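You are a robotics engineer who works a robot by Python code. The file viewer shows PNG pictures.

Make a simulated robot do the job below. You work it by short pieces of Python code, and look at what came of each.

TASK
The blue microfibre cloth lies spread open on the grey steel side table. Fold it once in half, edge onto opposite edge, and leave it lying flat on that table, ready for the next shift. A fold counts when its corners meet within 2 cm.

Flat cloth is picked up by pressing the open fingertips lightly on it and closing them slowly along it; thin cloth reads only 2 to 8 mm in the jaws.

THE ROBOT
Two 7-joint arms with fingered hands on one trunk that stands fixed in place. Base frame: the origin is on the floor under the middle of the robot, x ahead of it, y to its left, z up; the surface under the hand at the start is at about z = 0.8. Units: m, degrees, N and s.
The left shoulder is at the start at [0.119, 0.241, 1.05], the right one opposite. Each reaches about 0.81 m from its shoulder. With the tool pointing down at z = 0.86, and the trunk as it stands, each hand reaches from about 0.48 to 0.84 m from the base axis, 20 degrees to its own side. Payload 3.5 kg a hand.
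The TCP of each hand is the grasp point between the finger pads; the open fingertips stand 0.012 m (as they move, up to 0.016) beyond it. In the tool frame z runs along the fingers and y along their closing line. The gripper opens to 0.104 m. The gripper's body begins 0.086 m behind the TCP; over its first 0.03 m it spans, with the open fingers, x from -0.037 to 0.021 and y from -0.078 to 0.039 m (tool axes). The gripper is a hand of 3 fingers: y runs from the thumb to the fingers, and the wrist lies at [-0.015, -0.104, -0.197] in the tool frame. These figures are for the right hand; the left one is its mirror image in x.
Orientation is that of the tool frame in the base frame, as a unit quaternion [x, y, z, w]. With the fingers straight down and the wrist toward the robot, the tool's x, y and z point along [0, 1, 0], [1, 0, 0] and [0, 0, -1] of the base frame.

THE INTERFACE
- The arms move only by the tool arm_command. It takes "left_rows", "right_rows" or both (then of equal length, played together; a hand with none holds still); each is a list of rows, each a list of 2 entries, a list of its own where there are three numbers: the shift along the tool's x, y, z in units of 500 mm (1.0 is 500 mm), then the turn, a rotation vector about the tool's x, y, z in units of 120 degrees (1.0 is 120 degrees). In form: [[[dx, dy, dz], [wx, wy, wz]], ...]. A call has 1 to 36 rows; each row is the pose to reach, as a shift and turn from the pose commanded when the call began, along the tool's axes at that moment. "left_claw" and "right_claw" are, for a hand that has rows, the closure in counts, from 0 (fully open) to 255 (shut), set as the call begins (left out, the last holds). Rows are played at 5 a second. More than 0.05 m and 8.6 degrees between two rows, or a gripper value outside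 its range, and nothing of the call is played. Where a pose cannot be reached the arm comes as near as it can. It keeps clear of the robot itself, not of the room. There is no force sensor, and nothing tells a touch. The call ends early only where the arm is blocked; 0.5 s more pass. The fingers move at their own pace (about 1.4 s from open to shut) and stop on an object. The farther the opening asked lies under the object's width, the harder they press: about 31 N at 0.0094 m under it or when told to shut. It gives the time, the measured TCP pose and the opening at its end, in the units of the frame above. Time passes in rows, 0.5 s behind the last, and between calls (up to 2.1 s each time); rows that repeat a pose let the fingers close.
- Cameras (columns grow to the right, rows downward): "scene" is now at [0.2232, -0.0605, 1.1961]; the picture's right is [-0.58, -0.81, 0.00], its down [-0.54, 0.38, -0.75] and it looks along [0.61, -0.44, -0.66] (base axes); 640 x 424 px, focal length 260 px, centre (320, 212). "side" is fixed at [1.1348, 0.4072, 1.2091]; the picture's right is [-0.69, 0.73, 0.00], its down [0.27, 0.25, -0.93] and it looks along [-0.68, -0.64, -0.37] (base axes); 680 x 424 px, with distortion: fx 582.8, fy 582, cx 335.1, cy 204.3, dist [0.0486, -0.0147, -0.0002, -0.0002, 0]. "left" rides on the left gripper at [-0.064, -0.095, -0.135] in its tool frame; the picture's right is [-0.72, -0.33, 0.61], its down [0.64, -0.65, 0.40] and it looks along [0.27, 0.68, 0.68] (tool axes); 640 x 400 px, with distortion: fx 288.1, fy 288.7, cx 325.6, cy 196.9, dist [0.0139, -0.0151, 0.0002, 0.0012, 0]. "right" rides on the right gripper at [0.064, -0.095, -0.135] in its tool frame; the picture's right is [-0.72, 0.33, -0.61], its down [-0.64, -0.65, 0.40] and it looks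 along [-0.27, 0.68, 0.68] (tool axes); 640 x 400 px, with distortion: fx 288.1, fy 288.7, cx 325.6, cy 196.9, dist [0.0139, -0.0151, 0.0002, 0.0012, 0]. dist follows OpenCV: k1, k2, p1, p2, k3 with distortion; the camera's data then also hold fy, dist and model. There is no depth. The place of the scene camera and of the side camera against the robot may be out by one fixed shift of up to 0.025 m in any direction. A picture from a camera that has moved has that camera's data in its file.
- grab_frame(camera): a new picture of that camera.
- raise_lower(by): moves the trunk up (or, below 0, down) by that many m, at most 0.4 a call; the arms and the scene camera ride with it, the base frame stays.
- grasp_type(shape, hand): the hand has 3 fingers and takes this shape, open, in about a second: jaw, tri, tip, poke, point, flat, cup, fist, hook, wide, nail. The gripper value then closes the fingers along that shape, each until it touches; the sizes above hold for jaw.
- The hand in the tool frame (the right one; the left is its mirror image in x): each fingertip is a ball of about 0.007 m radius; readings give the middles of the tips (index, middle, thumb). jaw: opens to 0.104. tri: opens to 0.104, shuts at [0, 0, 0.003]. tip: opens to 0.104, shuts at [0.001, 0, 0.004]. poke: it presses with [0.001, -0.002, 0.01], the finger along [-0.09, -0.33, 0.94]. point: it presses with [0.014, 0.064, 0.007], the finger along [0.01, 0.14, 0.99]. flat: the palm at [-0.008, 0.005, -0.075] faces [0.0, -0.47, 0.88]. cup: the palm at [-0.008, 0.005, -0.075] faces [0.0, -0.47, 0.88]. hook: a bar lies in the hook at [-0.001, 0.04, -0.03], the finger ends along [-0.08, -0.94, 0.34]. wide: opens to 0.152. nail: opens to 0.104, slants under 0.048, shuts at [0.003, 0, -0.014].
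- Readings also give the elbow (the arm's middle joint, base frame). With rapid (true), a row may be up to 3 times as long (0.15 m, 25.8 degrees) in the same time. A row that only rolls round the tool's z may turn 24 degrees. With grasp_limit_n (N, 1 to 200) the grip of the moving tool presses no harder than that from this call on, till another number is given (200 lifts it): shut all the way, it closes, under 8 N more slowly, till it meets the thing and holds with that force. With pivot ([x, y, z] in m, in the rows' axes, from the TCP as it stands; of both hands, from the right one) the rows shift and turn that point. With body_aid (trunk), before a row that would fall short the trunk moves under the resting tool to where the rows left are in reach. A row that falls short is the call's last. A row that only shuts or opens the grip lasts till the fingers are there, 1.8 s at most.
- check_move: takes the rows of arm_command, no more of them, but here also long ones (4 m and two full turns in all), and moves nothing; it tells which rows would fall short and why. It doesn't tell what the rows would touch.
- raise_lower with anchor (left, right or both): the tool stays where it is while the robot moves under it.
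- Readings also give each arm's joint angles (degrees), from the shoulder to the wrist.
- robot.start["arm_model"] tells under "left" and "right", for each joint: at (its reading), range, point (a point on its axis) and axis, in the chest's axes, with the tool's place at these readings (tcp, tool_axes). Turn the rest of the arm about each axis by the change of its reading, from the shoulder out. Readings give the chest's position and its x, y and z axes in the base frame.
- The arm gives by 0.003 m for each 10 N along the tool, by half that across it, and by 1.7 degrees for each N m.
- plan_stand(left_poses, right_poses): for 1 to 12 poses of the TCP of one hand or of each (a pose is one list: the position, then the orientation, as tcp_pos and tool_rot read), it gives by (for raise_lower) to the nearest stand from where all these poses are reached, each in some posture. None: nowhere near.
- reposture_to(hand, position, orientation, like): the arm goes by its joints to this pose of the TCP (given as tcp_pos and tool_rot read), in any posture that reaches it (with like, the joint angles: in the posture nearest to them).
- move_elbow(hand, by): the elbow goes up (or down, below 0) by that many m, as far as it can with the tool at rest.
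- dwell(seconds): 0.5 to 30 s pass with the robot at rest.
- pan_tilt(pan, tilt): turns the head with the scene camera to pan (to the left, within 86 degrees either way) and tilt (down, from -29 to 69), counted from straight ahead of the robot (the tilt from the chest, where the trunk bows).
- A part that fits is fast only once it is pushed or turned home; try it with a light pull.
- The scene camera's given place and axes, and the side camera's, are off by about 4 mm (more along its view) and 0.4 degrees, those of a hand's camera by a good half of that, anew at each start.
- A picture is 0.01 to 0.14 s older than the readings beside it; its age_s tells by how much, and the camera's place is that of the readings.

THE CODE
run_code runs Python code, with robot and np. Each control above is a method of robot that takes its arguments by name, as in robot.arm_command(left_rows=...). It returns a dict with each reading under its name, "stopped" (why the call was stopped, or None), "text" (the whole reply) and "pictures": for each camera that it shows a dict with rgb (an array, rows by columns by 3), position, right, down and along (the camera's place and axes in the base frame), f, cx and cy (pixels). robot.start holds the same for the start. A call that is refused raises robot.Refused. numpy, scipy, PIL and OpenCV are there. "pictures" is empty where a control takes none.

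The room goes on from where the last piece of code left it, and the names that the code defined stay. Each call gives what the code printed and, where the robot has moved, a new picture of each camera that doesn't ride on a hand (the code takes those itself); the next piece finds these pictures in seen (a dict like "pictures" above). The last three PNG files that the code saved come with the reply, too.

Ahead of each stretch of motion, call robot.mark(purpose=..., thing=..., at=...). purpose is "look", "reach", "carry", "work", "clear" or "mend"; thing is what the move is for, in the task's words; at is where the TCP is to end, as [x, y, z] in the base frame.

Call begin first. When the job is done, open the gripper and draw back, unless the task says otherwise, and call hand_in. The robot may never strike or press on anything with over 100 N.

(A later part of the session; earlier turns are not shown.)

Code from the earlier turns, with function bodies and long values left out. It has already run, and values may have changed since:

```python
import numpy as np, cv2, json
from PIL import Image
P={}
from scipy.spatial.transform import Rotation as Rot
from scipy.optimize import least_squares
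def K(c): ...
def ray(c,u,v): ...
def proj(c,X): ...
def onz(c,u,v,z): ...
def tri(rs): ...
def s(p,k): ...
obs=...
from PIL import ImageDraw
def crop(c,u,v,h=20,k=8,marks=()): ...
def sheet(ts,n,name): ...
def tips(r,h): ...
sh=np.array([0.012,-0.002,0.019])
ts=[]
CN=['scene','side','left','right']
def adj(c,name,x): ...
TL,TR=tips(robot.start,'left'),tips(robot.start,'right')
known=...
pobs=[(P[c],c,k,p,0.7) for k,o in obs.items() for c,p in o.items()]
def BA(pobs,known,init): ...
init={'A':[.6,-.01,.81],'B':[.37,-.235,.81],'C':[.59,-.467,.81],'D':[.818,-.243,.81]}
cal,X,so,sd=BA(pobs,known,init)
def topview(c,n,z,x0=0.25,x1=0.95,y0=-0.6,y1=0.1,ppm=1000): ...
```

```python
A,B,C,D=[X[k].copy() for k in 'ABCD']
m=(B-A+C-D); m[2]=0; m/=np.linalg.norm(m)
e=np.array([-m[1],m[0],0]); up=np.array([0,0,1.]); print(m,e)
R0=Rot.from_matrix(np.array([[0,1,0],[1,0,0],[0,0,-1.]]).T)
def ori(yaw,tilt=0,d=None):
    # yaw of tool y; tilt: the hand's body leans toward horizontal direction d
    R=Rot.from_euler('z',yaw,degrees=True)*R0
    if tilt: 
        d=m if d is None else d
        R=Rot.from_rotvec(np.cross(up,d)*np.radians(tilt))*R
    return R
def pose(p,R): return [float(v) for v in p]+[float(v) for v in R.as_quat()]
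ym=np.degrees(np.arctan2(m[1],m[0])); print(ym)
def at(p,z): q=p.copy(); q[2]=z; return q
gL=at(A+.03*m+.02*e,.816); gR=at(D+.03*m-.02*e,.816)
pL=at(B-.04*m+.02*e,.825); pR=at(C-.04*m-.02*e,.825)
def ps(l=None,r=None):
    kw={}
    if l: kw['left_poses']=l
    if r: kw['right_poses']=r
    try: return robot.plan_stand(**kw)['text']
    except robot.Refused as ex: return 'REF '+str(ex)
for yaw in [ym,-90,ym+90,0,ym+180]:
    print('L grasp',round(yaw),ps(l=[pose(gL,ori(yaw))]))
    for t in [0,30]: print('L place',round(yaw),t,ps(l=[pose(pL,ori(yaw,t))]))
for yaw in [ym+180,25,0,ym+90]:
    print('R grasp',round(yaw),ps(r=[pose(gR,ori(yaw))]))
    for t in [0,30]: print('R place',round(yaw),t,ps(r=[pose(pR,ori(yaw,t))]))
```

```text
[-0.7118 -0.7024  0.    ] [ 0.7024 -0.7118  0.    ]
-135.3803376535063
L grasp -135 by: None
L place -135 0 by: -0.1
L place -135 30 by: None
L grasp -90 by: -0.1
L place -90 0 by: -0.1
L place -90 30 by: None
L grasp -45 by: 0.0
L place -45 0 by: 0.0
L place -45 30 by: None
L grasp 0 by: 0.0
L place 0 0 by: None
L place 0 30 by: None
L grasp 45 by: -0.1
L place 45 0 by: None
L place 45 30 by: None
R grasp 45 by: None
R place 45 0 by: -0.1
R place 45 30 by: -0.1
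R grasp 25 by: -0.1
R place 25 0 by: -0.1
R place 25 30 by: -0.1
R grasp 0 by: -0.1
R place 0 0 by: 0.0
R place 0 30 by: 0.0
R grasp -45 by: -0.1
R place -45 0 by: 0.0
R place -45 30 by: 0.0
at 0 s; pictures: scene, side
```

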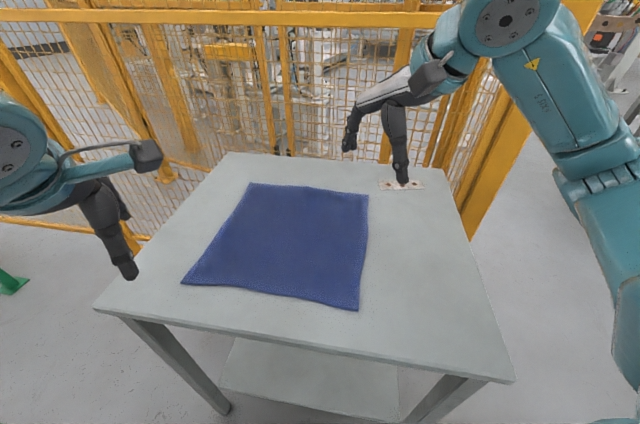

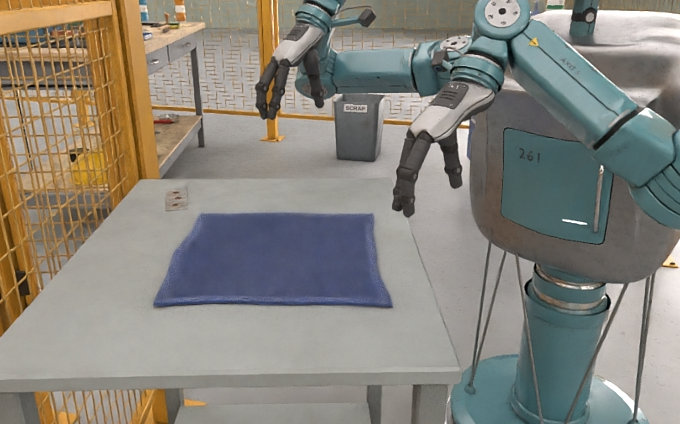

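```python
AM=robot.start['arm_model']
def chest(r): return np.array(r['chest position']),np.array(r['chest axes']).T
def fk(h,q,ch):
    M=AM[h]; R=np.eye(3); t=np.zeros(3); pts=[]
    for i in range(7):
        p=np.array(M['point'][i]); a=np.array(M['axis'][i]); a=a/np.linalg.norm(a)
        pts.append(R@p+t)
        Ri=Rot.from_rotvec(a*np.radians(q[i]-M['at'][i])).as_matrix()
        t=R@(p-Ri@p)+t; R=R@Ri
    p=R@np.array(M['tcp'])+t; Rt=R@np.array(M['tool_axes']).T
    c,Rc=ch
    return c+Rc@p,Rot.from_matrix(Rc@Rt),[c+Rc@x for x in pts]
ch0=chest(robot.start)
for h in ['left','right']:
    p,R,pts=fk(h,AM[h]['at'],ch0); print(p,R.as_quat(),pts[1],pts[3],pts[5],np.linalg.norm(pts[3]-pts[1]),np.linalg.norm(pts[5]-pts[3]), R.inv().apply(pts[5]-p))
    q=list(AM[h]['at']); q[3]=2; pts=fk(h,q,ch0)[2]; print('max',np.linalg.norm(pts[5]-pts[1]))
for z in [0.7,0.816,0.9,1.0]:
    out=[]
    for x in np.arange(0.74,0.92,0.01):
        out.append((round(x,2),ps(r=[pose([x,-.255,z],ori(0))])[4:]))
    print(z,' '.join(f"{a}:{b}" for a,b in out))
```

```text
[0.5675 0.0109 0.9638] [ 0.7069  0.7073  0.     -0.    ] [0.1195 0.2397 1.0512] [0.4184 0.2534 1.0041] [0.4631 0.026  1.1611] 0.30297234606344536 0.279896116454376 [ 0.0151 -0.1045 -0.1973]
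max 0.5809467321178412
[ 0.4774 -0.3367  1.0068] [0.7069 0.7074 0.0001 0.    ] [ 0.1196 -0.2413  1.0512] [ 0.2411 -0.5172  1.0207] [ 0.3729 -0.3518  1.2041] 0.30300867916597307 0.27989420080385613 [-0.015  -0.1045 -0.1972]
max 0.5809738696340664
0.7 0.74:-0.1 0.75:-0.1 0.76:-0.1 0.77:-0.1 0.78:-0.1 0.79:-0.1 0.8:-0.1 0.81:-0.1 0.82:None 0.83:None 0.84:None 0.85:None 0.86:None 0.87:None 0.88:None 0.89:None 0.9:None 0.91:None 0.92:None
0.816 0.74:-0.1 0.75:-0.1 0.76:-0.1 0.77:-0.1 0.78:-0.1 0.79:-0.1 0.8:-0.1 0.81:-0.1 0.82:None 0.83:None 0.84:None 0.85:None 0.86:None 0.87:None 0.88:None 0.89:None 0.9:None 0.91:None 0.92:None
0.9 0.74:-0.1 0.75:-0.1 0.76:-0.1 0.77:-0.1 0.78:-0.1 0.79:-0.1 0.8:-0.1 0.81:None 0.82:None 0.83:None 0.84:None 0.85:None 0.86:None 0.87:None 0.88:None 0.89:None 0.9:None 0.91:None 0.92:None
1.0 0.74:0.0 0.75:0.0 0.76:-0.1 0.77:None 0.78:None 0.79:None 0.8:None 0.81:None 0.82:None 0.83:None 0.84:None 0.85:None 0.86:None 0.87:None 0.88:None 0.89:None 0.9:None 0.91:None 0.92:None
at 0 s; pictures: scene, side
```

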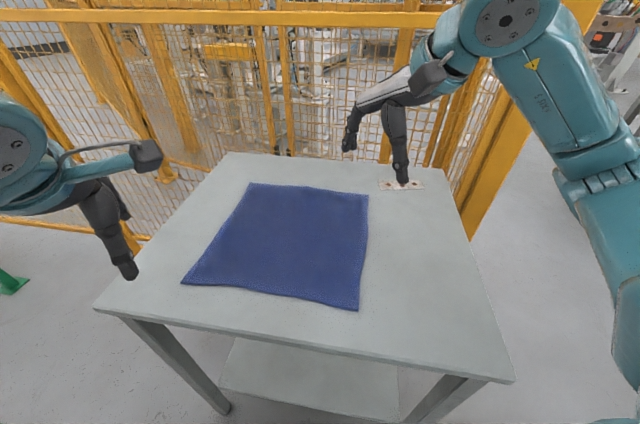

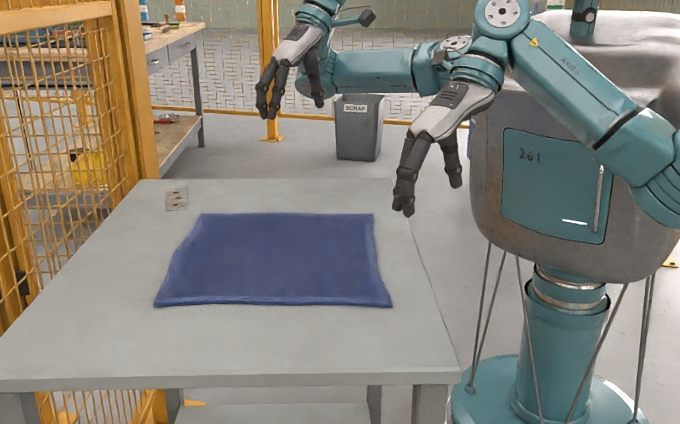

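```python
cmd={h:(np.array(robot.start[h+'_tcp_pos']),Rot.from_quat(robot.start[h+'_tool_rot'])) for h in ['left','right']}
def rows_for(h,poses,base=None):
    p0,Rb=base or cmd[h]
    return [[[float(v) for v in Rb.inv().apply(p-p0)/0.5],[float(v) for v in np.degrees((Rb.inv()*R).as_rotvec())/120]] for p,R in poses]
def chk(l=None,r=None):
    kw={}
    if l: kw['left_rows']=rows_for('left',l)
    if r: kw['right_rows']=rows_for('right',r)
    try: return robot.check_move(**kw)['text']
    except robot.Refused as ex: return 'REF '+str(ex)
def path(g,p,Rg,Rp):
    mid=at((g+p)/2,.93); Rm=Rg*Rot.from_rotvec((Rg.inv()*Rp).as_rotvec()/2)
    return [(at(g,.87),Rg),(g,Rg),(mid,Rm),(p,Rp)]
for yg,tg,yp,tp in [(ym,0,ym,0),(-90,0,-90,0),(-90,0,ym,15),(-90,0,-170,0),(ym+90,0,ym+90,0),(ym+90,-30,ym+90,10),(ym+90,-30,ym+90,25),(ym+180,0,ym+90,0)]:
    print('L',round(yg),tg,round(yp),tp,chk(l=path(gL,pL,ori(yg,tg),ori(yp,tp))))
for yg,tg,yp,tp in [(ym+180,0,ym+180,30),(ym+180,15,ym+180,30),(0,0,ym+180,30),(0,0,0,30),(ym+90,0,ym+90,45),(15,0,45,30)]:
    print('R',round(yg),tg,round(yp),tp,chk(r=path(gR,pR,ori(yg,tg),ori(yp,tp))))
```

```text
L -135 0 -135 0 left hand would fall short: row 1, 2, 3, 4 (row 1: the arm is stretched; short by 0.01 m and 10.0 degrees; the last pose is in reach with the trunk moved by -0.05 m; with body_aid the robot looks for a place from which the rows are in reach)
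left fingertips at the last pose, as now bent (base frame): [[0.371, -0.262, 0.823], [0.382, -0.275, 0.822], [0.458, -0.184, 0.824]]
L -90 0 -90 0 every row is in reach
left fingertips at the last pose, as now bent (base frame): [[0.41, -0.284, 0.823], [0.427, -0.285, 0.822], [0.416, -0.167, 0.824]]
L -90 0 -135 15 left hand would fall short: row 4 (row 4: joint 2 at its end (1 is at the shoulder); short by 0.04 m and 6.0 degrees; no clear posture reaches the last pose from here; it does with the tool turned by [-10.0, -10.0, -4.0] degrees about the base axes; with body_aid the robot looks for a place from which the rows are in reach)
left fingertips at the last pose, as now bent (base frame): [[0.373, -0.26, 0.808], [0.384, -0.273, 0.807], [0.457, -0.185, 0.839]]
L -90 0 -170 0 left hand would fall short: row 4 (row 4: joint 2 at its end (1 is at the shoulder); short by 0.109 m and 26.0 degrees; no clear posture reaches the last pose from here; it does with the tool turned by [-17.0, -25.0, 0.0] degrees about the base axes; with body_aid the robot looks for a place from which the rows are in reach)
left fingertips at the last pose, as now bent (base frame): [[0.358, -0.23, 0.823], [0.36, -0.247, 0.822], [0.474, -0.215, 0.824]]
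L -45 0 -45 0 every row is in reach
left fingertips at the last pose, as now bent (base frame): [[0.453, -0.271, 0.823], [0.466, -0.26, 0.822], [0.375, -0.184, 0.824]]
L -45 -30 -45 10 every row is in reach
left fingertips at the last pose, as now bent (base frame): [[0.453, -0.271, 0.822], [0.466, -0.259, 0.824], [0.375, -0.183, 0.824]]
L -45 -30 -45 25 left hand would fall short: row 4 (row 4: joint 2 at its end (1 is at the shoulder); short by 0.027 m and 4.0 degrees; no clear posture reaches the last pose from here; it does with the tool turned by [-10.0, -10.0, -6.0] degrees about the base axes; with body_aid the robot looks for a place from which the rows are in reach)
left fingertips at the last pose, as now bent (base frame): [[0.454, -0.27, 0.821], [0.466, -0.259, 0.827], [0.375, -0.183, 0.824]]
L 45 0 -45 0 every row is in reach
left fingertips at the last pose, as now bent (base frame): [[0.453, -0.271, 0.823], [0.466, -0.26, 0.822], [0.375, -0.184, 0.824]]
R 45 0 45 30 right hand would fall short: row 1, 2, 3, 4 (row 1: joint 7 at its end (1 is at the shoulder); short by 0.154 m and 20.0 degrees; another posture of the arm reaches the last pose; with body_aid the robot looks for a place from which the rows are in reach)
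right fingertips at the last pose, as now bent (base frame): [[0.642, -0.391, 0.851], [0.655, -0.402, 0.85], [0.574, -0.466, 0.793]]
R 45 15 45 30 right hand would fall short: row 1, 2, 3, 4 (row 1: joint 7 at its end (1 is at the shoulder); short by 0.151 m and 20.0 degrees; another posture of the arm reaches the last pose; with body_aid the robot looks for a place from which the rows are in reach)
right fingertips at the last pose, as now bent (base frame): [[0.642, -0.391, 0.851], [0.655, -0.402, 0.85], [0.574, -0.466, 0.793]]
R 0 0 45 30 right hand would fall short: row 3, 4 (row 3: joint 7 at its end (1 is at the shoulder); short by 0.04 m and 6.0 degrees; another posture of the arm reaches the last pose; with body_aid the robot looks for a place from which the rows are in reach)
right fingertips at the last pose, as now bent (base frame): [[0.642, -0.391, 0.851], [0.655, -0.402, 0.85], [0.574, -0.466, 0.793]]
R 0 0 0 30 every row is in reach
right fingertips at the last pose, as now bent (base frame): [[0.664, -0.428, 0.844], [0.667, -0.444, 0.838], [0.556, -0.427, 0.801]]
R -45 0 -45 45 right hand would fall short: row 1, 2 (row 1: the arm is stretched; short by 0.006 m and 1.0 degrees; another posture of the arm reaches the last pose; with body_aid the robot looks for a place from which the rows are in reach)
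right fingertips at the last pose, as now bent (base frame): [[0.655, -0.468, 0.826], [0.648, -0.477, 0.814], [0.569, -0.388, 0.823]]
R 15 0 45 30 right hand would fall short: row 1, 2, 3, 4 (row 1: joint 7 at its end (1 is at the shoulder); short by 0.029 m and 1.0 degrees; another posture of the arm reaches the last pose; with body_aid the robot looks for a place from which the rows are in reach)
right fingertips at the last pose, as now bent (base frame): [[0.642, -0.39, 0.851], [0.655, -0.401, 0.85], [0.574, -0.467, 0.793]]
at 0 s; pictures: scene, side
```

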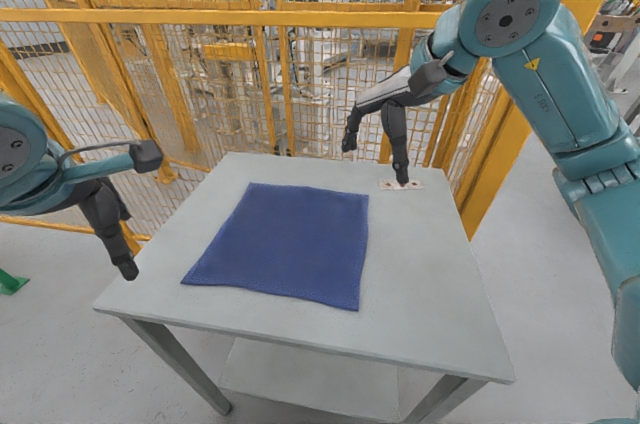

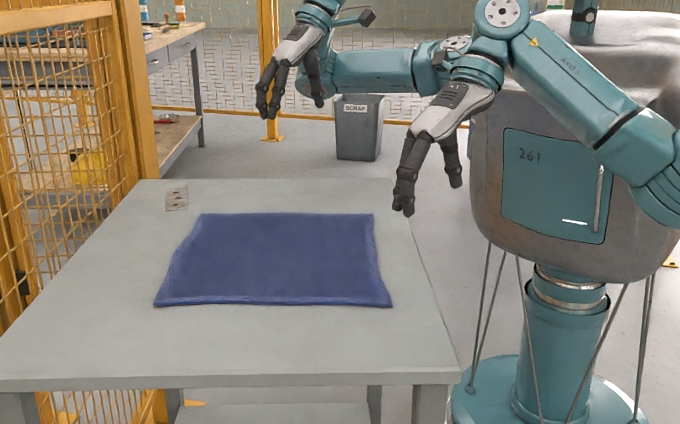

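```python
def ch_est(by):
    th=np.radians(16.13-74*by); c=np.array([0.1003-0.44*by,-0.0008,1.0568+0.93*by])
    return c,Rot.from_euler('y',th).as_matrix()
def ik(h,p,R,ch,q0,w=0.0005,elb=None):
    lo,hi=np.array(AM[h]['range']).T
    def f(q):
        pp,RR,pts=fk(h,q,ch)
        r=[(pp-p)*100,(R.inv()*RR).as_rotvec()*20,(q-q0)*w]
        if elb is not None: r.append([(pts[3][2]-elb)*1.0])
        return np.concatenate(r)
    so=least_squares(f,np.clip(q0,lo+.5,hi-.5),bounds=(lo,hi),max_nfev=60)
    pp,RR,pts=fk(h,so.x,ch)
    return so.x,np.linalg.norm(pp-p),np.degrees((R.inv()*RR).magnitude()),pts
def ori2(yaw,tm=0,te=0):
    # body leans tm toward m (fold direction) and te toward -e (robot's left)
    return Rot.from_rotvec(np.cross(up,m)*np.radians(tm))*ori(yaw,te,-e)
def show(tag,h,p,R,ch,q0):
    q,ep,er,pts=ik(h,p,R,ch,np.array(q0,float),elb=1.0)
    print(f"{tag:26s} q",np.round(q).astype(int),f"err {ep*1000:.1f}mm {er:.1f}deg elbow",np.round(pts[3],2),f"reach {np.linalg.norm(pts[5]-pts[1]):.3f}")
qL=AM['left']['at']; qR=[100,20,-60,50,60,-80,-40]
for by in [0,-.06,-.1,-.14]:
    ch=ch_est(by); print('by',by)
    for yaw,te in [(ym,0),(ym,8),(ym+15,0)]: show(f'L g {yaw:.0f} {te}','left',gL,ori2(yaw,0,te),ch,qL)
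    for yaw,tm,te in [(ym,0,0),(ym,15,10),(ym,25,20),(ym,30,30)]: show(f'L p {yaw:.0f} {tm} {te}','left',pL,ori2(yaw,tm,te),ch,qL)
    for yaw,te in [(ym+180,0),(ym+180,8),(ym+165,0),(ym+165,6)]: show(f'R g {yaw:.0f} {te}','right',gR,ori2(yaw,0,te),ch,qR)
    show('R p 45 25','right',pR,ori2(ym+180,25,0),ch,qR)
```

```text
by 0
L g -135 0                 q [ 101  -16  -75   11  108  -96 -106] err 10.9mm 3.5deg elbow [0.4  0.13 1.03] reach 0.583
L g -135 8                 q [  94  -16  -34   18   67  -99 -108] err 0.0mm 0.0deg elbow [0.4  0.14 1.02] reach 0.582
L g -120 0                 q [ 95 -16 -31  17  65 -97 -92] err 0.0mm 0.0deg elbow [0.4  0.14 1.02] reach 0.582
L p -135 0 0               q [102 -23 -90  49 120 -73 -69] err 1.8mm 0.6deg elbow [0.39 0.1  1.03] reach 0.552
L p -135 15 10             q [ 97 -23 -81  63  89 -77 -56] err 0.0mm 0.0deg elbow [0.38 0.1  1.01] reach 0.525
L p -135 25 20             q [ 93 -23 -80  74  71 -80 -52] err 0.0mm 0.0deg elbow [0.38 0.1  1.  ] reach 0.498
L p -135 30 30             q [ 94 -20 -85  84  64 -76 -49] err 0.0mm 0.0deg elbow [0.39 0.11 1.  ] reach 0.469
R g 45 0                   q [ 98  13 -48  11  79 -62 -56] err 16.2mm 4.8deg elbow [ 0.42 -0.29  1.03] reach 0.583
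R g 45 8                   q [ 99  12 -58  11  84 -58 -57] err 5.9mm 1.7deg elbow [ 0.42 -0.28  1.03] reach 0.583
R g 30 0                   q [ 99  12 -58  11  80 -57 -38] err 5.8mm 1.7deg elbow [ 0.42 -0.28  1.03] reach 0.583
R g 30 6                   q [ 94  15 -44  25  61 -58 -32] err 0.0mm 0.0deg elbow [ 0.41 -0.3   1.01] reach 0.579
R p 45 25                  q [ 65  72 -52  71 137 -52 -72] err 0.0mm 0.0deg elbow [ 0.22 -0.52  0.99] reach 0.505
by -0.06
L g -135 0                 q [ 106  -18  -38   17   74 -108  -99] err 0.0mm 0.0deg elbow [0.43 0.13 0.99] reach 0.582
L g -135 8                 q [106  -1 -74  46 112 -91 -90] err 0.0mm 0.0deg elbow [0.45 0.21 0.98] reach 0.557
L g -120 0                 q [106  -1 -74  46 111 -88 -74] err 0.0mm 0.0deg elbow [0.45 0.21 0.98] reach 0.557
L p -135 0 0               q [107 -22 -78  56 111 -79 -59] err 0.0mm 0.0deg elbow [0.41 0.1  0.98] reach 0.539
L p -135 15 10             q [109 -23 -78  69  93 -80 -49] err 0.0mm 0.0deg elbow [0.41 0.1  0.99] reach 0.512
L p -135 25 20             q [110 -23 -80  78  81 -80 -45] err 0.0mm 0.0deg elbow [0.41 0.1  0.99] reach 0.486
L p -135 30 30             q [110 -21 -83  88  73 -77 -43] err 0.0mm 0.0deg elbow [0.42 0.11 1.  ] reach 0.458
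R g 45 0                   q [108  13 -42  11  72 -71 -53] err 3.5mm 1.1deg elbow [ 0.44 -0.29  1.  ] reach 0.583
R g 45 8                   q [108  25 -74  37  92 -62 -39] err 0.0mm 0.0deg elbow [ 0.43 -0.34  0.99] reach 0.568
R g 30 0                   q [108  25 -75  37  90 -62 -21] err 0.0mm 0.0deg elbow [ 0.43 -0.34  0.99] reach 0.568
R g 30 6                   q [107  29 -78  49  83 -57 -14] err 0.0mm 0.0deg elbow [ 0.42 -0.37  0.98] reach 0.552
R p 45 25                  q [ 64  78 -40  81 133 -54 -63] err 0.0mm 0.0deg elbow [ 0.22 -0.53  0.95] reach 0.479
by -0.1
L g -135 0                 q [ 115   -6  -76   36  117 -100  -87] err 0.0mm 0.0deg elbow [0.46 0.18 0.97] reach 0.569
L g -135 8                 q [117   3 -83  54 125 -87 -86] err 0.0mm 0.0deg elbow [0.46 0.23 0.98] reach 0.544
L g -120 0                 q [117   3 -84  54 124 -84 -70] err 0.0mm 0.0deg elbow [0.46 0.23 0.98] reach 0.544
L p -135 0 0               q [118 -21 -81  60 120 -76 -55] err 0.0mm 0.0deg elbow [0.43 0.1  0.98] reach 0.531
L p -135 15 10             q [119 -23 -78  70 101 -79 -46] err 0.0mm 0.0deg elbow [0.43 0.1  0.99] reach 0.507
L p -135 25 20             q [121 -23 -80  79  89 -79 -42] err 0.0mm 0.0deg elbow [0.43 0.1  1.  ] reach 0.483
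L p -135 30 30             q [121 -21 -80  89  79 -78 -40] err 0.0mm 0.0deg elbow [0.43 0.1  0.99] reach 0.455
R g 45 0                   q [116  23 -78  29 104 -70 -42] err 0.0mm 0.0deg elbow [ 0.45 -0.33  0.98] reach 0.576
R g 45 8                   q [120  31 -90  48 104 -60 -33] err 0.0mm 0.0deg elbow [ 0.43 -0.37  0.99] reach 0.554
R g 30 0                   q [117  31 -84  48  95 -62 -14] err 0.0mm 0.0deg elbow [ 0.44 -0.37  0.98] reach 0.554
R g 30 6                   q [115  34 -81  57  85 -60  -8] err 0.0mm 0.0deg elbow [ 0.43 -0.39  0.97] reach 0.538
R p 45 25                  q [ 76  84 -47  86 136 -54 -60] err 0.1mm 0.0deg elbow [ 0.22 -0.54  0.94] reach 0.465
by -0.14
L g -135 0                 q [126  -2 -88  45 133 -95 -83] err 0.0mm 0.0deg elbow [0.48 0.2  0.97] reach 0.559
L g -135 8                 q [127   6 -89  59 134 -84 -84] err 0.0mm 0.0deg elbow [0.48 0.24 0.98] reach 0.533
L g -120 0                 q [128   6 -90  59 133 -82 -67] err 0.0mm 0.0deg elbow [0.48 0.24 0.98] reach 0.534
L p -135 0 0               q [129 -20 -83  62 128 -75 -53] err 0.0mm 0.0deg elbow [0.45 0.11 0.98] reach 0.526
L p -135 15 10             q [130 -23 -78  71 108 -78 -44] err 0.0mm 0.0deg elbow [0.44 0.1  0.99] reach 0.506
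L p -135 25 20             q [134 -23 -79  79  98 -77 -41] err 0.0mm 0.0deg elbow [0.43 0.1  1.  ] reach 0.484
L p -135 30 30             q [131 -22 -78  89  86 -78 -39] err 0.0mm 0.0deg elbow [0.44 0.1  0.99] reach 0.456
R g 45 0                   q [128  29 -95  40 118 -67 -36] err 0.0mm 0.0deg elbow [ 0.45 -0.36  0.97] reach 0.564
R g 45 8                   q [127  34 -91  54 104 -63 -28] err 0.0mm 0.0deg elbow [ 0.44 -0.39  0.97] reach 0.543
R g 30 0                   q [127  34 -91  54 100 -63 -10] err 0.0mm 0.0deg elbow [ 0.44 -0.39  0.97] reach 0.542
R g 30 6                   q [ 132   36 -101   62  100  -56   -6] err 0.0mm 0.0deg elbow [ 0.43 -0.4   0.98] reach 0.526
R p 45 25                  q [ 96  88 -61  89 137 -56 -56] err 0.0mm 0.0deg elbow [ 0.22 -0.54  0.92] reach 0.455
at 0 s; pictures: none, as the robot has not moved
```

```python
tfl=onz(adj(P['scene'],'scene',cal),*s((683,457),3),0.80); tfr=onz(adj(P['scene'],'scene',cal),*s((1328,508),3),0.80)
tnl=onz(adj(P['scene'],'scene',cal),*s((279,918),3),0.80); tnr=onz(adj(P['scene'],'scene',cal),*s((1548,1140),3),0.80)
print(tnl,tnr,tfr,tfl)
def simjoint(h,q0,q1,ch):
    p0=fk(h,q0,ch)[0];p1=fk(h,q1,ch)[0]
    for t in np.linspace(0,1,11):
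        p,R,pts=fk(h,q0+(q1-q0)*t,ch)
        d=(p1-p0)/np.linalg.norm(p1-p0)
        print(f"{t:.1f}",np.round(p,3),'z',np.round(R.apply([0,0,1]),2),'wrist',np.round(pts[5],2),'elbow',np.round(pts[3],2),f"off {np.linalg.norm(np.cross(p-p0,d)):.2f} far-edge {(tfl-p)@e:.2f}")
q0=np.array(AM['right']['at'])
for tgt,yaw in [([0.70,-0.28,0.99],35),([0.72,-0.27,0.98],25)]:
  for seed in [[100,35,-80,60,90,-65,-20],[100,35,-80,60,-90,65,150]]:
    q1,ep,er,pts=ik('right',np.array(tgt),ori2(yaw,0,5),ch0,np.array(seed,float),elb=1.08)
    print(tgt,yaw,np.round(q1),ep,er)
    simjoint('right',q0,q1,ch0)
```

```text
[0.6453 0.1202 0.8   ] [ 0.1731 -0.3508  0.8   ] [ 0.5624 -0.7408  0.8   ] [ 1.032  -0.2616  0.8   ]
[0.7, -0.28, 0.99] 35 [111.  41. -70.  65.  86. -75. -13.] 1.4768098575691508e-07 4.072734622600511e-05
0.0 [ 0.477 -0.337  1.007] z [ 0.  0. -1.] wrist [ 0.37 -0.35  1.2 ] elbow [ 0.24 -0.52  1.02] off 0.00 far-edge 0.34
0.1 [ 0.481 -0.235  1.034] z [-0.12  0.49 -0.86] wrist [ 0.4  -0.36  1.2 ] elbow [ 0.26 -0.51  1.02] off 0.10 far-edge 0.41
0.2 [ 0.475 -0.162  1.11 ] z [-0.29  0.85 -0.44] wrist [ 0.43 -0.36  1.2 ] elbow [ 0.27 -0.5   1.02] off 0.20 far-edge 0.46
0.3 [ 0.488 -0.14   1.211] z [-0.34  0.93  0.16] wrist [ 0.46 -0.36  1.2 ] elbow [ 0.28 -0.49  1.02] off 0.28 far-edge 0.47
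0.4 [ 0.537 -0.169  1.3  ] z [-0.17  0.7   0.69] wrist [ 0.49 -0.36  1.2 ] elbow [ 0.3  -0.48  1.03] off 0.33 far-edge 0.41
0.5 [ 0.618 -0.229  1.341] z [0.2  0.29 0.94] wrist [ 0.51 -0.36  1.19] elbow [ 0.31 -0.47  1.03] off 0.35 far-edge 0.31
0.6 [ 0.707 -0.292  1.318] z [ 0.62 -0.13  0.78] wrist [ 0.53 -0.35  1.19] elbow [ 0.32 -0.46  1.04] off 0.33 far-edge 0.21
0.7 [ 0.774 -0.333  1.239] z [ 0.87 -0.39  0.29] wrist [ 0.56 -0.35  1.19] elbow [ 0.34 -0.45  1.05] off 0.26 far-edge 0.13
0.8 [ 0.795 -0.341  1.135] z [ 0.84 -0.43 -0.31] wrist [ 0.58 -0.35  1.19] elbow [ 0.35 -0.44  1.06] off 0.17 far-edge 0.11
0.9 [ 0.767 -0.318  1.043] z [ 0.54 -0.29 -0.79] wrist [ 0.6  -0.34  1.18] elbow [ 0.36 -0.43  1.07] off 0.08 far-edge 0.15
1.0 [ 0.7  -0.28  0.99] z [ 0.06 -0.06 -1.  ] wrist [ 0.61 -0.34  1.19] elbow [ 0.36 -0.42  1.08] off 0.00 far-edge 0.22
[0.7, -0.28, 0.99] 35 [111.  41. -70.  65. -94.  75. 167.] 1.899052886926013e-07 6.623291057627432e-05
0.0 [ 0.477 -0.337  1.007] z [ 0.  0. -1.] wrist [ 0.37 -0.35  1.2 ] elbow [ 0.24 -0.52  1.02] off 0.00 far-edge 0.34
0.1 [ 0.51  -0.309  1.015] z [ 0.04  0.39 -0.92] wrist [ 0.4  -0.36  1.2 ] elbow [ 0.26 -0.51  1.02] off 0.02 far-edge 0.33
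0.2 [ 0.549 -0.291  1.026] z [ 0.2   0.66 -0.73] wrist [ 0.43 -0.36  1.2 ] elbow [ 0.27 -0.5   1.02] off 0.04 far-edge 0.32
0.3 [ 0.589 -0.285  1.036] z [ 0.44  0.74 -0.51] wrist [ 0.46 -0.36  1.2 ] elbow [ 0.28 -0.49  1.02] off 0.04 far-edge 0.29
0.4 [ 0.626 -0.29   1.038] z [ 0.69  0.64 -0.35] wrist [ 0.49 -0.36  1.2 ] elbow [ 0.3  -0.48  1.03] off 0.04 far-edge 0.26
0.5 [ 0.655 -0.3    1.032] z [ 0.87  0.38 -0.31] wrist [ 0.51 -0.36  1.19] elbow [ 0.31 -0.47  1.03] off 0.04 far-edge 0.24
0.6 [ 0.673 -0.31   1.02 ] z [ 0.92  0.08 -0.39] wrist [ 0.53 -0.35  1.19] elbow [ 0.32 -0.46  1.04] off 0.04 far-edge 0.22
0.7 [ 0.682 -0.315  1.005] z [ 0.8  -0.18 -0.57] wrist [ 0.56 -0.35  1.19] elbow [ 0.34 -0.45  1.05] off 0.03 far-edge 0.21
0.8 [ 0.686 -0.31   0.993] z [ 0.57 -0.31 -0.76] wrist [ 0.58 -0.35  1.19] elbow [ 0.35 -0.44  1.06] off 0.03 far-edge 0.21
0.9 [ 0.69  -0.297  0.987] z [ 0.29 -0.26 -0.92] wrist [ 0.6  -0.34  1.18] elbow [ 0.36 -0.43  1.07] off 0.01 far-edge 0.21
1.0 [ 0.7  -0.28  0.99] z [ 0.06 -0.06 -1.  ] wrist [ 0.61 -0.34  1.19] elbow [ 0.36 -0.42  1.08] off 0.00 far-edge 0.22
[0.72, -0.27, 0.98] 25 [111.  38. -73.  65.  80. -72.  -0.] 1.959466112014657e-07 8.998549944140456e-05
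0.0 [ 0.477 -0.337  1.007] z [ 0.  0. -1.] wrist [ 0.37 -0.35  1.2 ] elbow [ 0.24 -0.52  1.02] off 0.00 far-edge 0.34
0.1 [ 0.483 -0.235  1.033] z [-0.12  0.5  -0.86] wrist [ 0.4  -0.36  1.2 ] elbow [ 0.26 -0.51  1.02] off 0.10 far-edge 0.40
0.2 [ 0.479 -0.161  1.104] z [-0.28  0.86 -0.43] wrist [ 0.43 -0.36  1.2 ] elbow [ 0.27 -0.5   1.02] off 0.20 far-edge 0.46
0.3 [ 0.493 -0.135  1.201] z [-0.32  0.93  0.16] wrist [ 0.46 -0.36  1.2 ] elbow [ 0.29 -0.49  1.02] off 0.28 far-edge 0.47
0.4 [ 0.543 -0.157  1.286] z [-0.14  0.71  0.69] wrist [ 0.49 -0.35  1.19] elbow [ 0.3  -0.48  1.03] off 0.33 far-edge 0.42
0.5 [ 0.624 -0.21   1.327] z [0.24 0.31 0.92] wrist [ 0.52 -0.35  1.19] elbow [ 0.32 -0.47  1.03] off 0.35 far-edge 0.32
0.6 [ 0.713 -0.267  1.306] z [ 0.65 -0.1   0.75] wrist [ 0.54 -0.34  1.18] elbow [ 0.33 -0.46  1.04] off 0.32 far-edge 0.22
0.7 [ 0.78  -0.306  1.231] z [ 0.9  -0.36  0.27] wrist [ 0.56 -0.33  1.18] elbow [ 0.34 -0.45  1.05] off 0.26 far-edge 0.14
0.8 [ 0.805 -0.318  1.131] z [ 0.85 -0.41 -0.33] wrist [ 0.59 -0.33  1.18] elbow [ 0.35 -0.43  1.06] off 0.17 far-edge 0.12
0.9 [ 0.781 -0.302  1.038] z [ 0.53 -0.28 -0.8 ] wrist [ 0.6  -0.32  1.17] elbow [ 0.36 -0.42  1.07] off 0.08 far-edge 0.15
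1.0 [ 0.72 -0.27  0.98] z [ 0.06 -0.06 -1.  ] wrist [ 0.62 -0.32  1.17] elbow [ 0.37 -0.41  1.08] off 0.00 far-edge 0.21
[0.72, -0.27, 0.98] 25 [  94.   28.  -34.   65. -127.   89.  172.] 1.2070677177694007e-05 0.004594980517576613
0.0 [ 0.477 -0.337  1.007] z [ 0.  0. -1.] wrist [ 0.37 -0.35  1.2 ] elbow [ 0.24 -0.52  1.02] off 0.00 far-edge 0.34
0.1 [ 0.518 -0.316  1.023] z [ 0.09  0.38 -0.92] wrist [ 0.4  -0.36  1.21] elbow [ 0.26 -0.51  1.02] off 0.02 far-edge 0.32
0.2 [ 0.563 -0.307  1.043] z [ 0.31  0.64 -0.71] wrist [ 0.43 -0.37  1.21] elbow [ 0.28 -0.5   1.01] off 0.05 far-edge 0.30
0.3 [ 0.607 -0.311  1.06 ] z [ 0.57  0.68 -0.46] wrist [ 0.45 -0.37  1.21] elbow [ 0.3  -0.48  1.01] off 0.07 far-edge 0.26
0.4 [ 0.645 -0.324  1.067] z [ 0.81  0.52 -0.26] wrist [ 0.48 -0.37  1.21] elbow [ 0.31 -0.47  1.01] off 0.08 far-edge 0.23
0.5 [ 0.674 -0.339  1.062] z [ 0.95  0.22 -0.2 ] wrist [ 0.5  -0.37  1.21] elbow [ 0.33 -0.46  1.01] off 0.09 far-edge 0.20
0.6 [ 0.692 -0.349  1.048] z [ 0.95 -0.11 -0.29] wrist [ 0.53 -0.36  1.2 ] elbow [ 0.34 -0.44  1.01] off 0.09 far-edge 0.18
0.7 [ 0.701 -0.347  1.027] z [ 0.8  -0.34 -0.49] wrist [ 0.55 -0.36  1.2 ] elbow [ 0.36 -0.42  1.01] off 0.08 far-edge 0.17
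0.8 [ 0.706 -0.332  1.006] z [ 0.55 -0.42 -0.72] wrist [ 0.58 -0.34  1.19] elbow [ 0.37 -0.41  1.01] off 0.06 far-edge 0.18
0.9 [ 0.711 -0.305  0.99 ] z [ 0.28 -0.31 -0.91] wrist [ 0.6  -0.33  1.18] elbow [ 0.38 -0.39  1.01] off 0.03 far-edge 0.20
1.0 [ 0.72 -0.27  0.98] z [ 0.06 -0.06 -1.  ] wrist [ 0.62 -0.32  1.17] elbow [ 0.39 -0.37  1.02] off 0.00 far-edge 0.21
at 0 s; pictures: none, as the robot has not moved
```

```python
def uvview(c,n,z,O=None,lo=-0.06,hi=0.38,ppm=1600,vlo=None,vhi=None):
    O=A if O is None else O
    vlo=lo if vlo is None else vlo; vhi=hi if vhi is None else vhi
    c=adj(c,n,cal); W=int((hi-lo)*ppm); H=int((vhi-vlo)*ppm)
    ii,jj=np.mgrid[:H,:W]
    G=(at(O,z)+(lo+jj/ppm)[...,None]*m+(vhi-ii/ppm)[...,None]*e).reshape(-1,3)
    Y=G-c['position']; Y=np.stack([Y@c['right'],Y@c['down'],Y@c['along']],1)
    a=Y[:,0]/Y[:,2]; b=Y[:,1]/Y[:,2]; d=c.get('dist',np.zeros(5)); r2=a*a+b*b; k=1+d[0]*r2+d[1]*r2*r2
    u=c['f']*(a*k+2*d[2]*a*b+d[3]*(r2+2*a*a))+c['cx']; v=c.get('fy',c['f'])*(b*k+d[2]*(r2+2*b*b)+2*d[3]*a*b)+c['cy']
    bad=(Y[:,2]<0.01)|(r2>2.6); u[bad]=-9
    im=Image.fromarray(cv2.remap(c['rgb'],u.reshape(H,W).astype('f'),v.reshape(H,W).astype('f'),cv2.INTER_CUBIC))
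    dr=ImageDraw.Draw(im)
    pts=[(((p-O)@m-lo)*ppm,(vhi-(p-O)@e)*ppm) for p in (A,B,C,D,A)]
    dr.line(pts,fill=(255,0,0),width=1)
    return im
sheet([uvview(P[c],c,.803) for c in CN],2,'top.png')
qR0=AM['right']['at']
for by in [0,-.06]:
    ch=ch_est(by); print('by',by)
    for yaw in [-45,-10,0,10,20,30]:
        q,ep,er,pts=ik('right',gR,ori2(yaw),ch,np.array([95,25,-30,40,-120,70,-165.]))
        print('g',yaw,np.round(q),round(ep*1000,1),round(er,1),np.round(pts[3],2))
    for yaw,tm in [(0,30),(15,0),(15,30),(30,0),(30,30),(45,0),(45,20)]:
        q,ep,er,pts=ik('right',pR,ori2(yaw,tm),ch,np.array([65,70,-30,80,-100,70,-165.]))
        print('p',yaw,tm,np.round(q),round(ep*1000,1),round(er,1),np.round(pts[3],2))
```

```text
by 0
g -45 [ 101.    0.  -75.   11. -138.   67. -117.] 3.9 1.1 [ 0.42 -0.22  1.03]
g -10 [  91.   15.  -49.   38. -145.   65. -153.] 0.0 0.0 [ 0.41 -0.3   0.99]
g 0 [  90.   16.  -47.   36. -138.   62. -167.] 0.0 0.0 [ 0.41 -0.3   0.99]
g 10 [ 104.   22.  -97.   37.  -90.   46. -172.] 3.0 1.2 [ 0.41 -0.33  1.04]
g 20 [ 106.   27. -102.   48.  -90.   42. -172.] 13.3 6.2 [ 0.4  -0.35  1.05]
g 30 [ 109.   30. -108.   56.  -90.   36. -172.] 22.9 12.0 [ 0.39 -0.37  1.06]
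p 0 30 [  39.   80.  -32.   96.  -90.   21. -169.] 0.0 0.0 [ 0.17 -0.54  1.  ]
p 15 0 [ 126.   71. -122.   91.  -90.   40. -172.] 4.0 2.6 [ 0.24 -0.52  1.08]
p 15 30 [  98.   84. -100.  100.  -90.    9. -172.] 11.3 8.0 [ 0.18 -0.54  1.04]
p 30 0 [ 144.   66. -147.   97.  -91.   29. -172.] 18.5 12.6 [ 0.24 -0.51  1.12]
p 30 30 [ 132.   73. -147.   80. -164.  -32. -100.] 0.0 0.0 [ 0.22 -0.53  1.07]
p 45 0 [ 143.   66. -147.  101. -101.   26. -172.] 32.8 22.1 [ 0.24 -0.51  1.11]
p 45 20 [ 138.   76. -147.  102. -109.    3. -172.] 32.7 21.6 [ 0.21 -0.53  1.08]
by -0.06
g -45 [ 102.   11.  -57.   41. -154.   88. -115.] 0.0 0.0 [ 0.44 -0.28  0.96]
g -10 [  95.   21.  -48.   55. -144.   78. -149.] 0.0 0.0 [ 0.43 -0.33  0.94]
g 0 [  95.   22.  -45.   54. -138.   75. -161.] 0.0 0.0 [ 0.43 -0.34  0.93]
g 10 [  97.   25.  -51.   51. -126.   70. -172.] 0.0 0.0 [ 0.43 -0.35  0.95]
g 20 [ 116.   32.  -98.   56.  -90.   50. -172.] 7.1 3.6 [ 0.42 -0.38  1.01]
g 30 [ 118.   35. -103.   63.  -90.   45. -172.] 17.8 9.9 [ 0.41 -0.39  1.02]
p 0 30 [  55.   92.  -43.  104.  -84.   20. -164.] 0.0 0.0 [ 0.17 -0.54  1.  ]
p 15 0 [ 137.   76. -116.   97.  -90.   52. -172.] 3.6 2.2 [ 0.24 -0.53  1.02]
p 15 30 [ 161.   92. -147.  107.  -89.   21. -172.] 10.8 7.4 [ 0.17 -0.54  0.98]
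p 30 0 [ 161.   72. -147.  103.  -90.   41. -172.] 20.0 13.0 [ 0.23 -0.52  1.06]
p 30 30 [ -10.  119.   -9.   89. -137.  -38. -115.] 0.0 0.0 [ 0.24 -0.51  1.1 ]
p 45 0 [ 160.   71. -147.  108.  -98.   39. -172.] 36.7 23.2 [ 0.24 -0.52  1.06]
p 45 20 [ -17.  130.  -10.   81. -143.  -50. -114.] 0.0 0.0 [ 0.29 -0.47  1.13]
at 0 s; pictures: top.png
```

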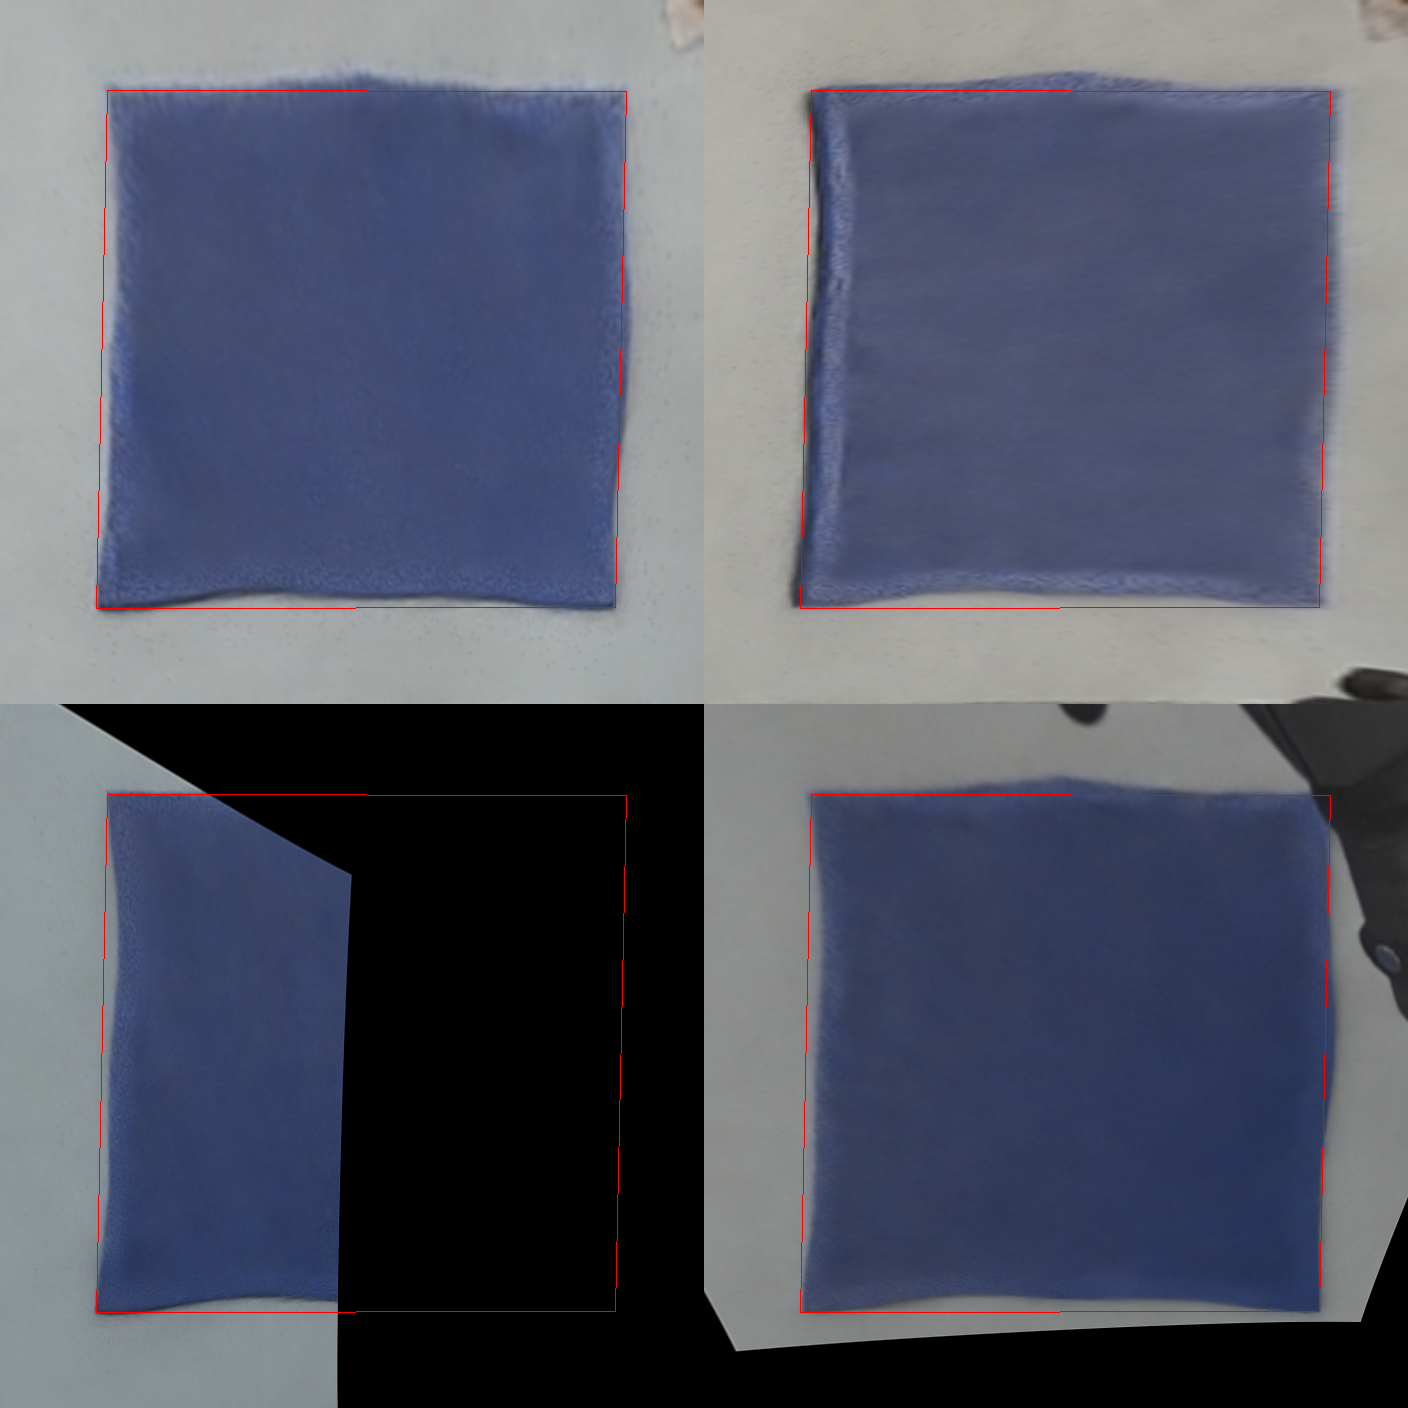

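```python
from scipy.ndimage import map_coordinates, gaussian_filter1d
def edgeprof(c,n,p,q,z=.803):
    c=adj(c,n,cal); im=c['rgb'].astype(float); g=im[...,0]+im[...,1]
    L=np.linalg.norm((q-p)[:2]); d=at(q-p,0)/L; nn=np.array([d[1],-d[0],0])
    if nn@((A+C)/2-p)>0: nn=-nn
    ss=np.arange(0.004,L-0.003,0.002); tt=np.arange(-0.022,0.022,0.00025); out=[]
    for s_ in ss:
        uv=proj(c,at(p,z)+s_*d+tt[:,None]*nn)
        if uv.min()<1 or uv[:,0].max()>im.shape[1]-2 or uv[:,1].max()>im.shape[0]-2: out.append(np.nan); continue
        v=map_coordinates(g,[uv[:,1],uv[:,0]],order=1); th=(v[:12].mean()+v[-12:].mean())/2
        i=np.where(v<th)[0]
        out.append(tt[i[-1]] if len(i) else np.nan)
    return ss,np.array(out)
S=Image.new('RGB',(1400,1200),'white'); dr=ImageDraw.Draw(S)
for k,(p,q,nm) in enumerate([(A,B,'AB'),(D,C,'DC'),(A,D,'AD'),(B,C,'BC')]):
    y0=150+300*k; dr.line((40,y0,1360,y0),fill='grey'); dr.text((5,y0),nm,fill='black')
    for x in range(0,33,2): dr.line((40+x*40,y0-130,40+x*40,y0+130),fill=(225,225,225)); dr.text((40+x*40,y0+130),str(x),fill='black')
    for n,col in zip(CN,['red','green','blue','black']):
        ss,o=edgeprof(P[n],n,p,q)
        pts=[(40+a*4000,y0-b*11000) for a,b in zip(ss,o) if np.isfinite(b)]
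        if len(pts)>1: dr.line(pts,fill=col,width=2)
S.save('edges.png')
import shutil,os; print(shutil.which('gcc'),shutil.which('cc'),os.cpu_count())
```

```text
None None 2
at 0 s; pictures: edges.png
```

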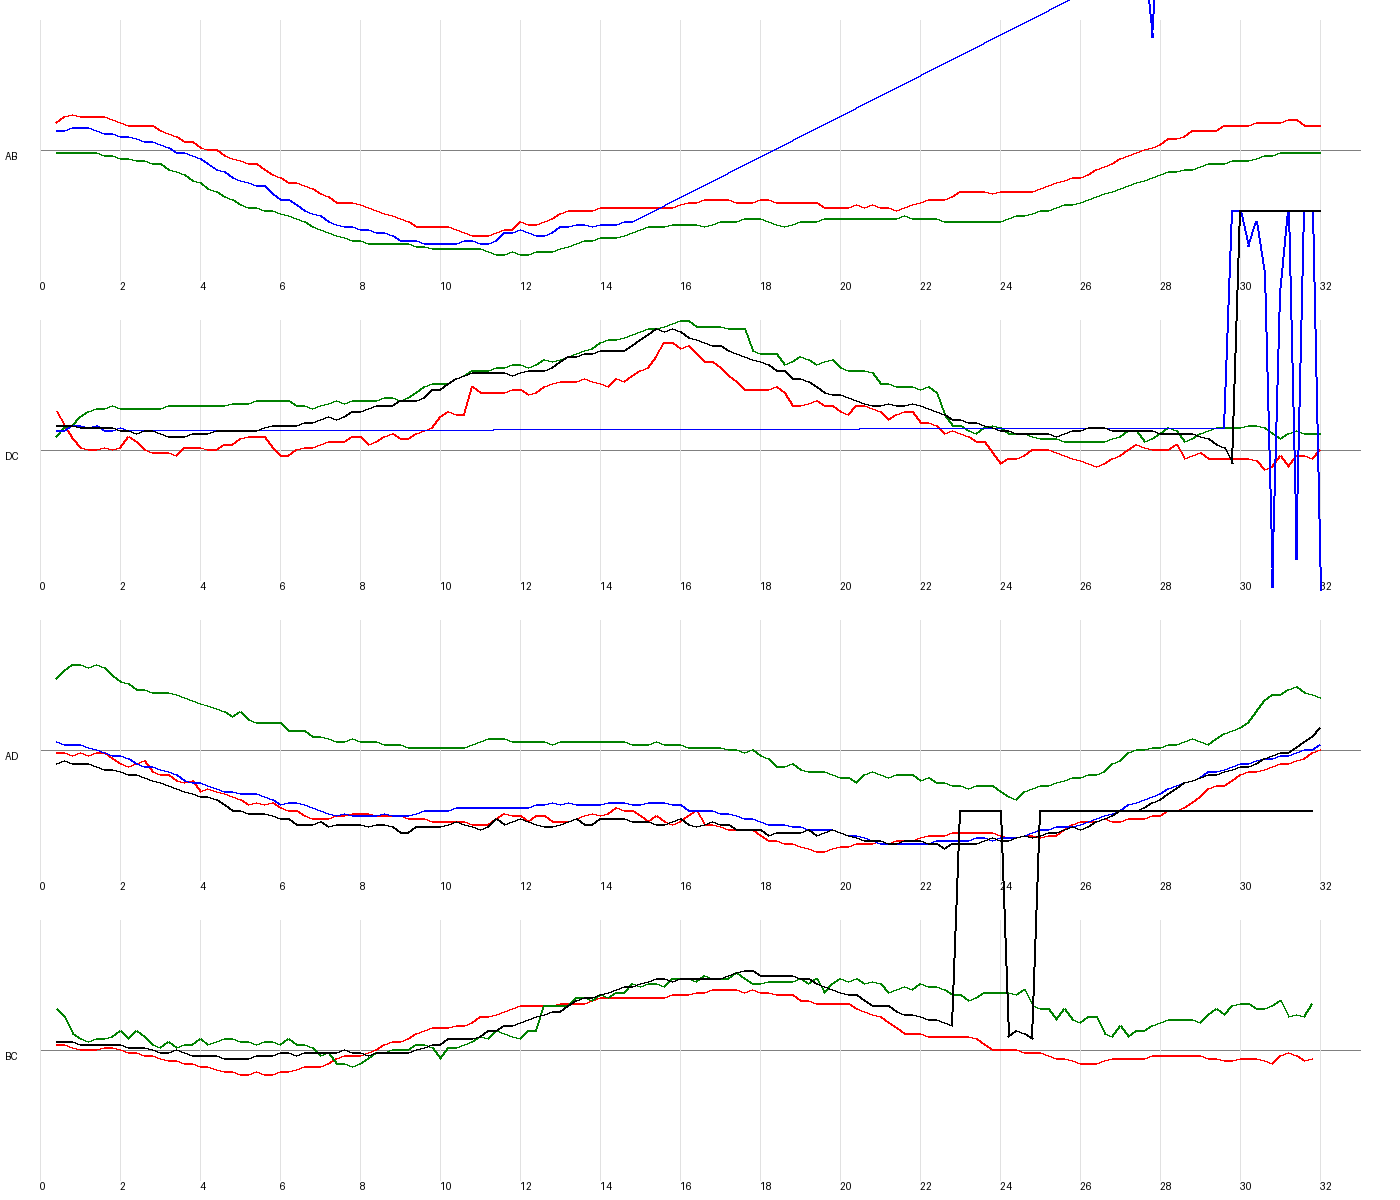

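```python
def frame(yaw):
    a=np.radians(yaw); y=np.array([np.cos(a),np.sin(a),0]); return y,np.array([-y[1],y[0],0])  # away, toward left hand
def hp(c,yaw,z,tilt,W,dyL=0,dyR=0):
    y,l=frame(yaw); c=at(np.array([c[0],c[1],0.]),z)
    fl=lambda dy: Rot.from_rotvec(np.cross(up,-y)*np.radians(tilt))*ori(yaw+dy)
    return (c+l*W/2,fl(dyL)),(c-l*W/2,fl(dyR))
def wrist(h,p,R): return p+R.apply([0.015 if h=='left' else -0.015,-0.1045,-0.1973])
def sh_(h,ch): return ch[0]+ch[1]@np.array([0.02,0.2405 if h=='left' else -0.2405,0])
def margin(p):
    return min((p-tnl)@e,(tfl-p)@e,(p-tnl)@m,(tnr-p)@m)
cen=(A+B+C+D)/4+0.003*e+0.003*m; W=0.272; y0=np.degrees(np.arctan2(e[1],e[0]))
for by in [-.04,-.07,-.1]:
    ch=ch_est(by); L,R_=hp(cen,y0,.815,0,W)
    print('by',by,'grasp',[round(np.linalg.norm(wrist(h,*x)-sh_(h,ch)),3) for h,x in (('left',L),('right',R_))])
    res=[]
    for yaw in [-45,-35,-25,-15,-5]:
        best=[]
        for xc in np.arange(.46,.66,.01):
            for yc in np.arange(-.36,-.1,.01):
                y,l=frame(yaw); c=np.array([xc,yc,0])
                mg=min(margin(c+a*y+b*l) for a in(-.03,.17) for b in(-.165,.165))
                if mg<.04: continue
                L1,R1=hp(c+.19*y,yaw,.975,25,W); L2,R2=hp(c,yaw,.825,25,W)
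                d1=np.linalg.norm(wrist('left',*L1)-sh_('left',ch)); d2=np.linalg.norm(wrist('right',*R2)-sh_('right',ch))
                wl=wrist('left',*L2); v=wl-sh_('left',ch); dd=np.linalg.norm(v)
                add=np.degrees(np.arcsin(-v[1]/dd))-np.degrees(np.arccos((.303**2+dd**2-.28**2)/(2*.303*dd)))
                best.append((min(.575-d1,d2-.245,(23-add)*.005),xc,yc,d1,d2,add,wl[0],mg))
        print('  ',yaw,np.round(max(best),3))
```

```text
by -0.04 grasp [np.float64(0.585), np.float64(0.285)]
code12:27: RuntimeWarning: invalid value encountered in arccos
  add=np.degrees(np.arcsin(-v[1]/dd))-np.degrees(np.arccos((.303**2+dd**2-.28**2)/(2*.303*dd)))
   -45 [ -0.011   0.54   -0.11    0.584   0.234 -26.91    0.521   0.059]
   -35 [ -0.024   0.57   -0.14    0.599   0.222 -21.178   0.511   0.043]
   -25 [ -0.025   0.58   -0.18    0.6     0.224 -12.797   0.482   0.044]
   -15 [-0.007  0.57  -0.21   0.581  0.238 -4.208  0.437  0.057]
   -5 [ 0.02   0.57  -0.2    0.551  0.265 -0.901  0.406  0.043]
by -0.07 grasp [np.float64(0.574), np.float64(0.274)]
   -45 [ -0.018   0.55   -0.11    0.587   0.227 -27.363   0.531   0.063]
   -35 [ -0.034   0.58   -0.15    0.606   0.211 -19.752   0.521   0.043]
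   -25 [ -0.033   0.59   -0.19    0.608   0.217 -11.145   0.492   0.043]
   -15 [-0.014  0.58  -0.21   0.584  0.231 -4.206  0.447  0.05 ]
   -5 [ 0.015  0.58  -0.21   0.56   0.262  1.144  0.416  0.043]
by -0.1 grasp [np.float64(0.566), np.float64(0.266)]
   -45 [ -0.022   0.56   -0.11    0.591   0.223 -27.641   0.541   0.056]
   -35 [ -0.041   0.59   -0.16    0.615   0.204 -18.155   0.531   0.043]
   -25 [-0.041  0.59  -0.21   0.614  0.204 -7.749  0.492  0.057]
   -15 [-0.018  0.47  -0.35   0.593  0.23  26.461  0.337  0.054]
   -5 [ 0.01   0.57  -0.24   0.565  0.255  7.523  0.406  0.071]
at 0 s; pictures: none, as the robot has not moved
```

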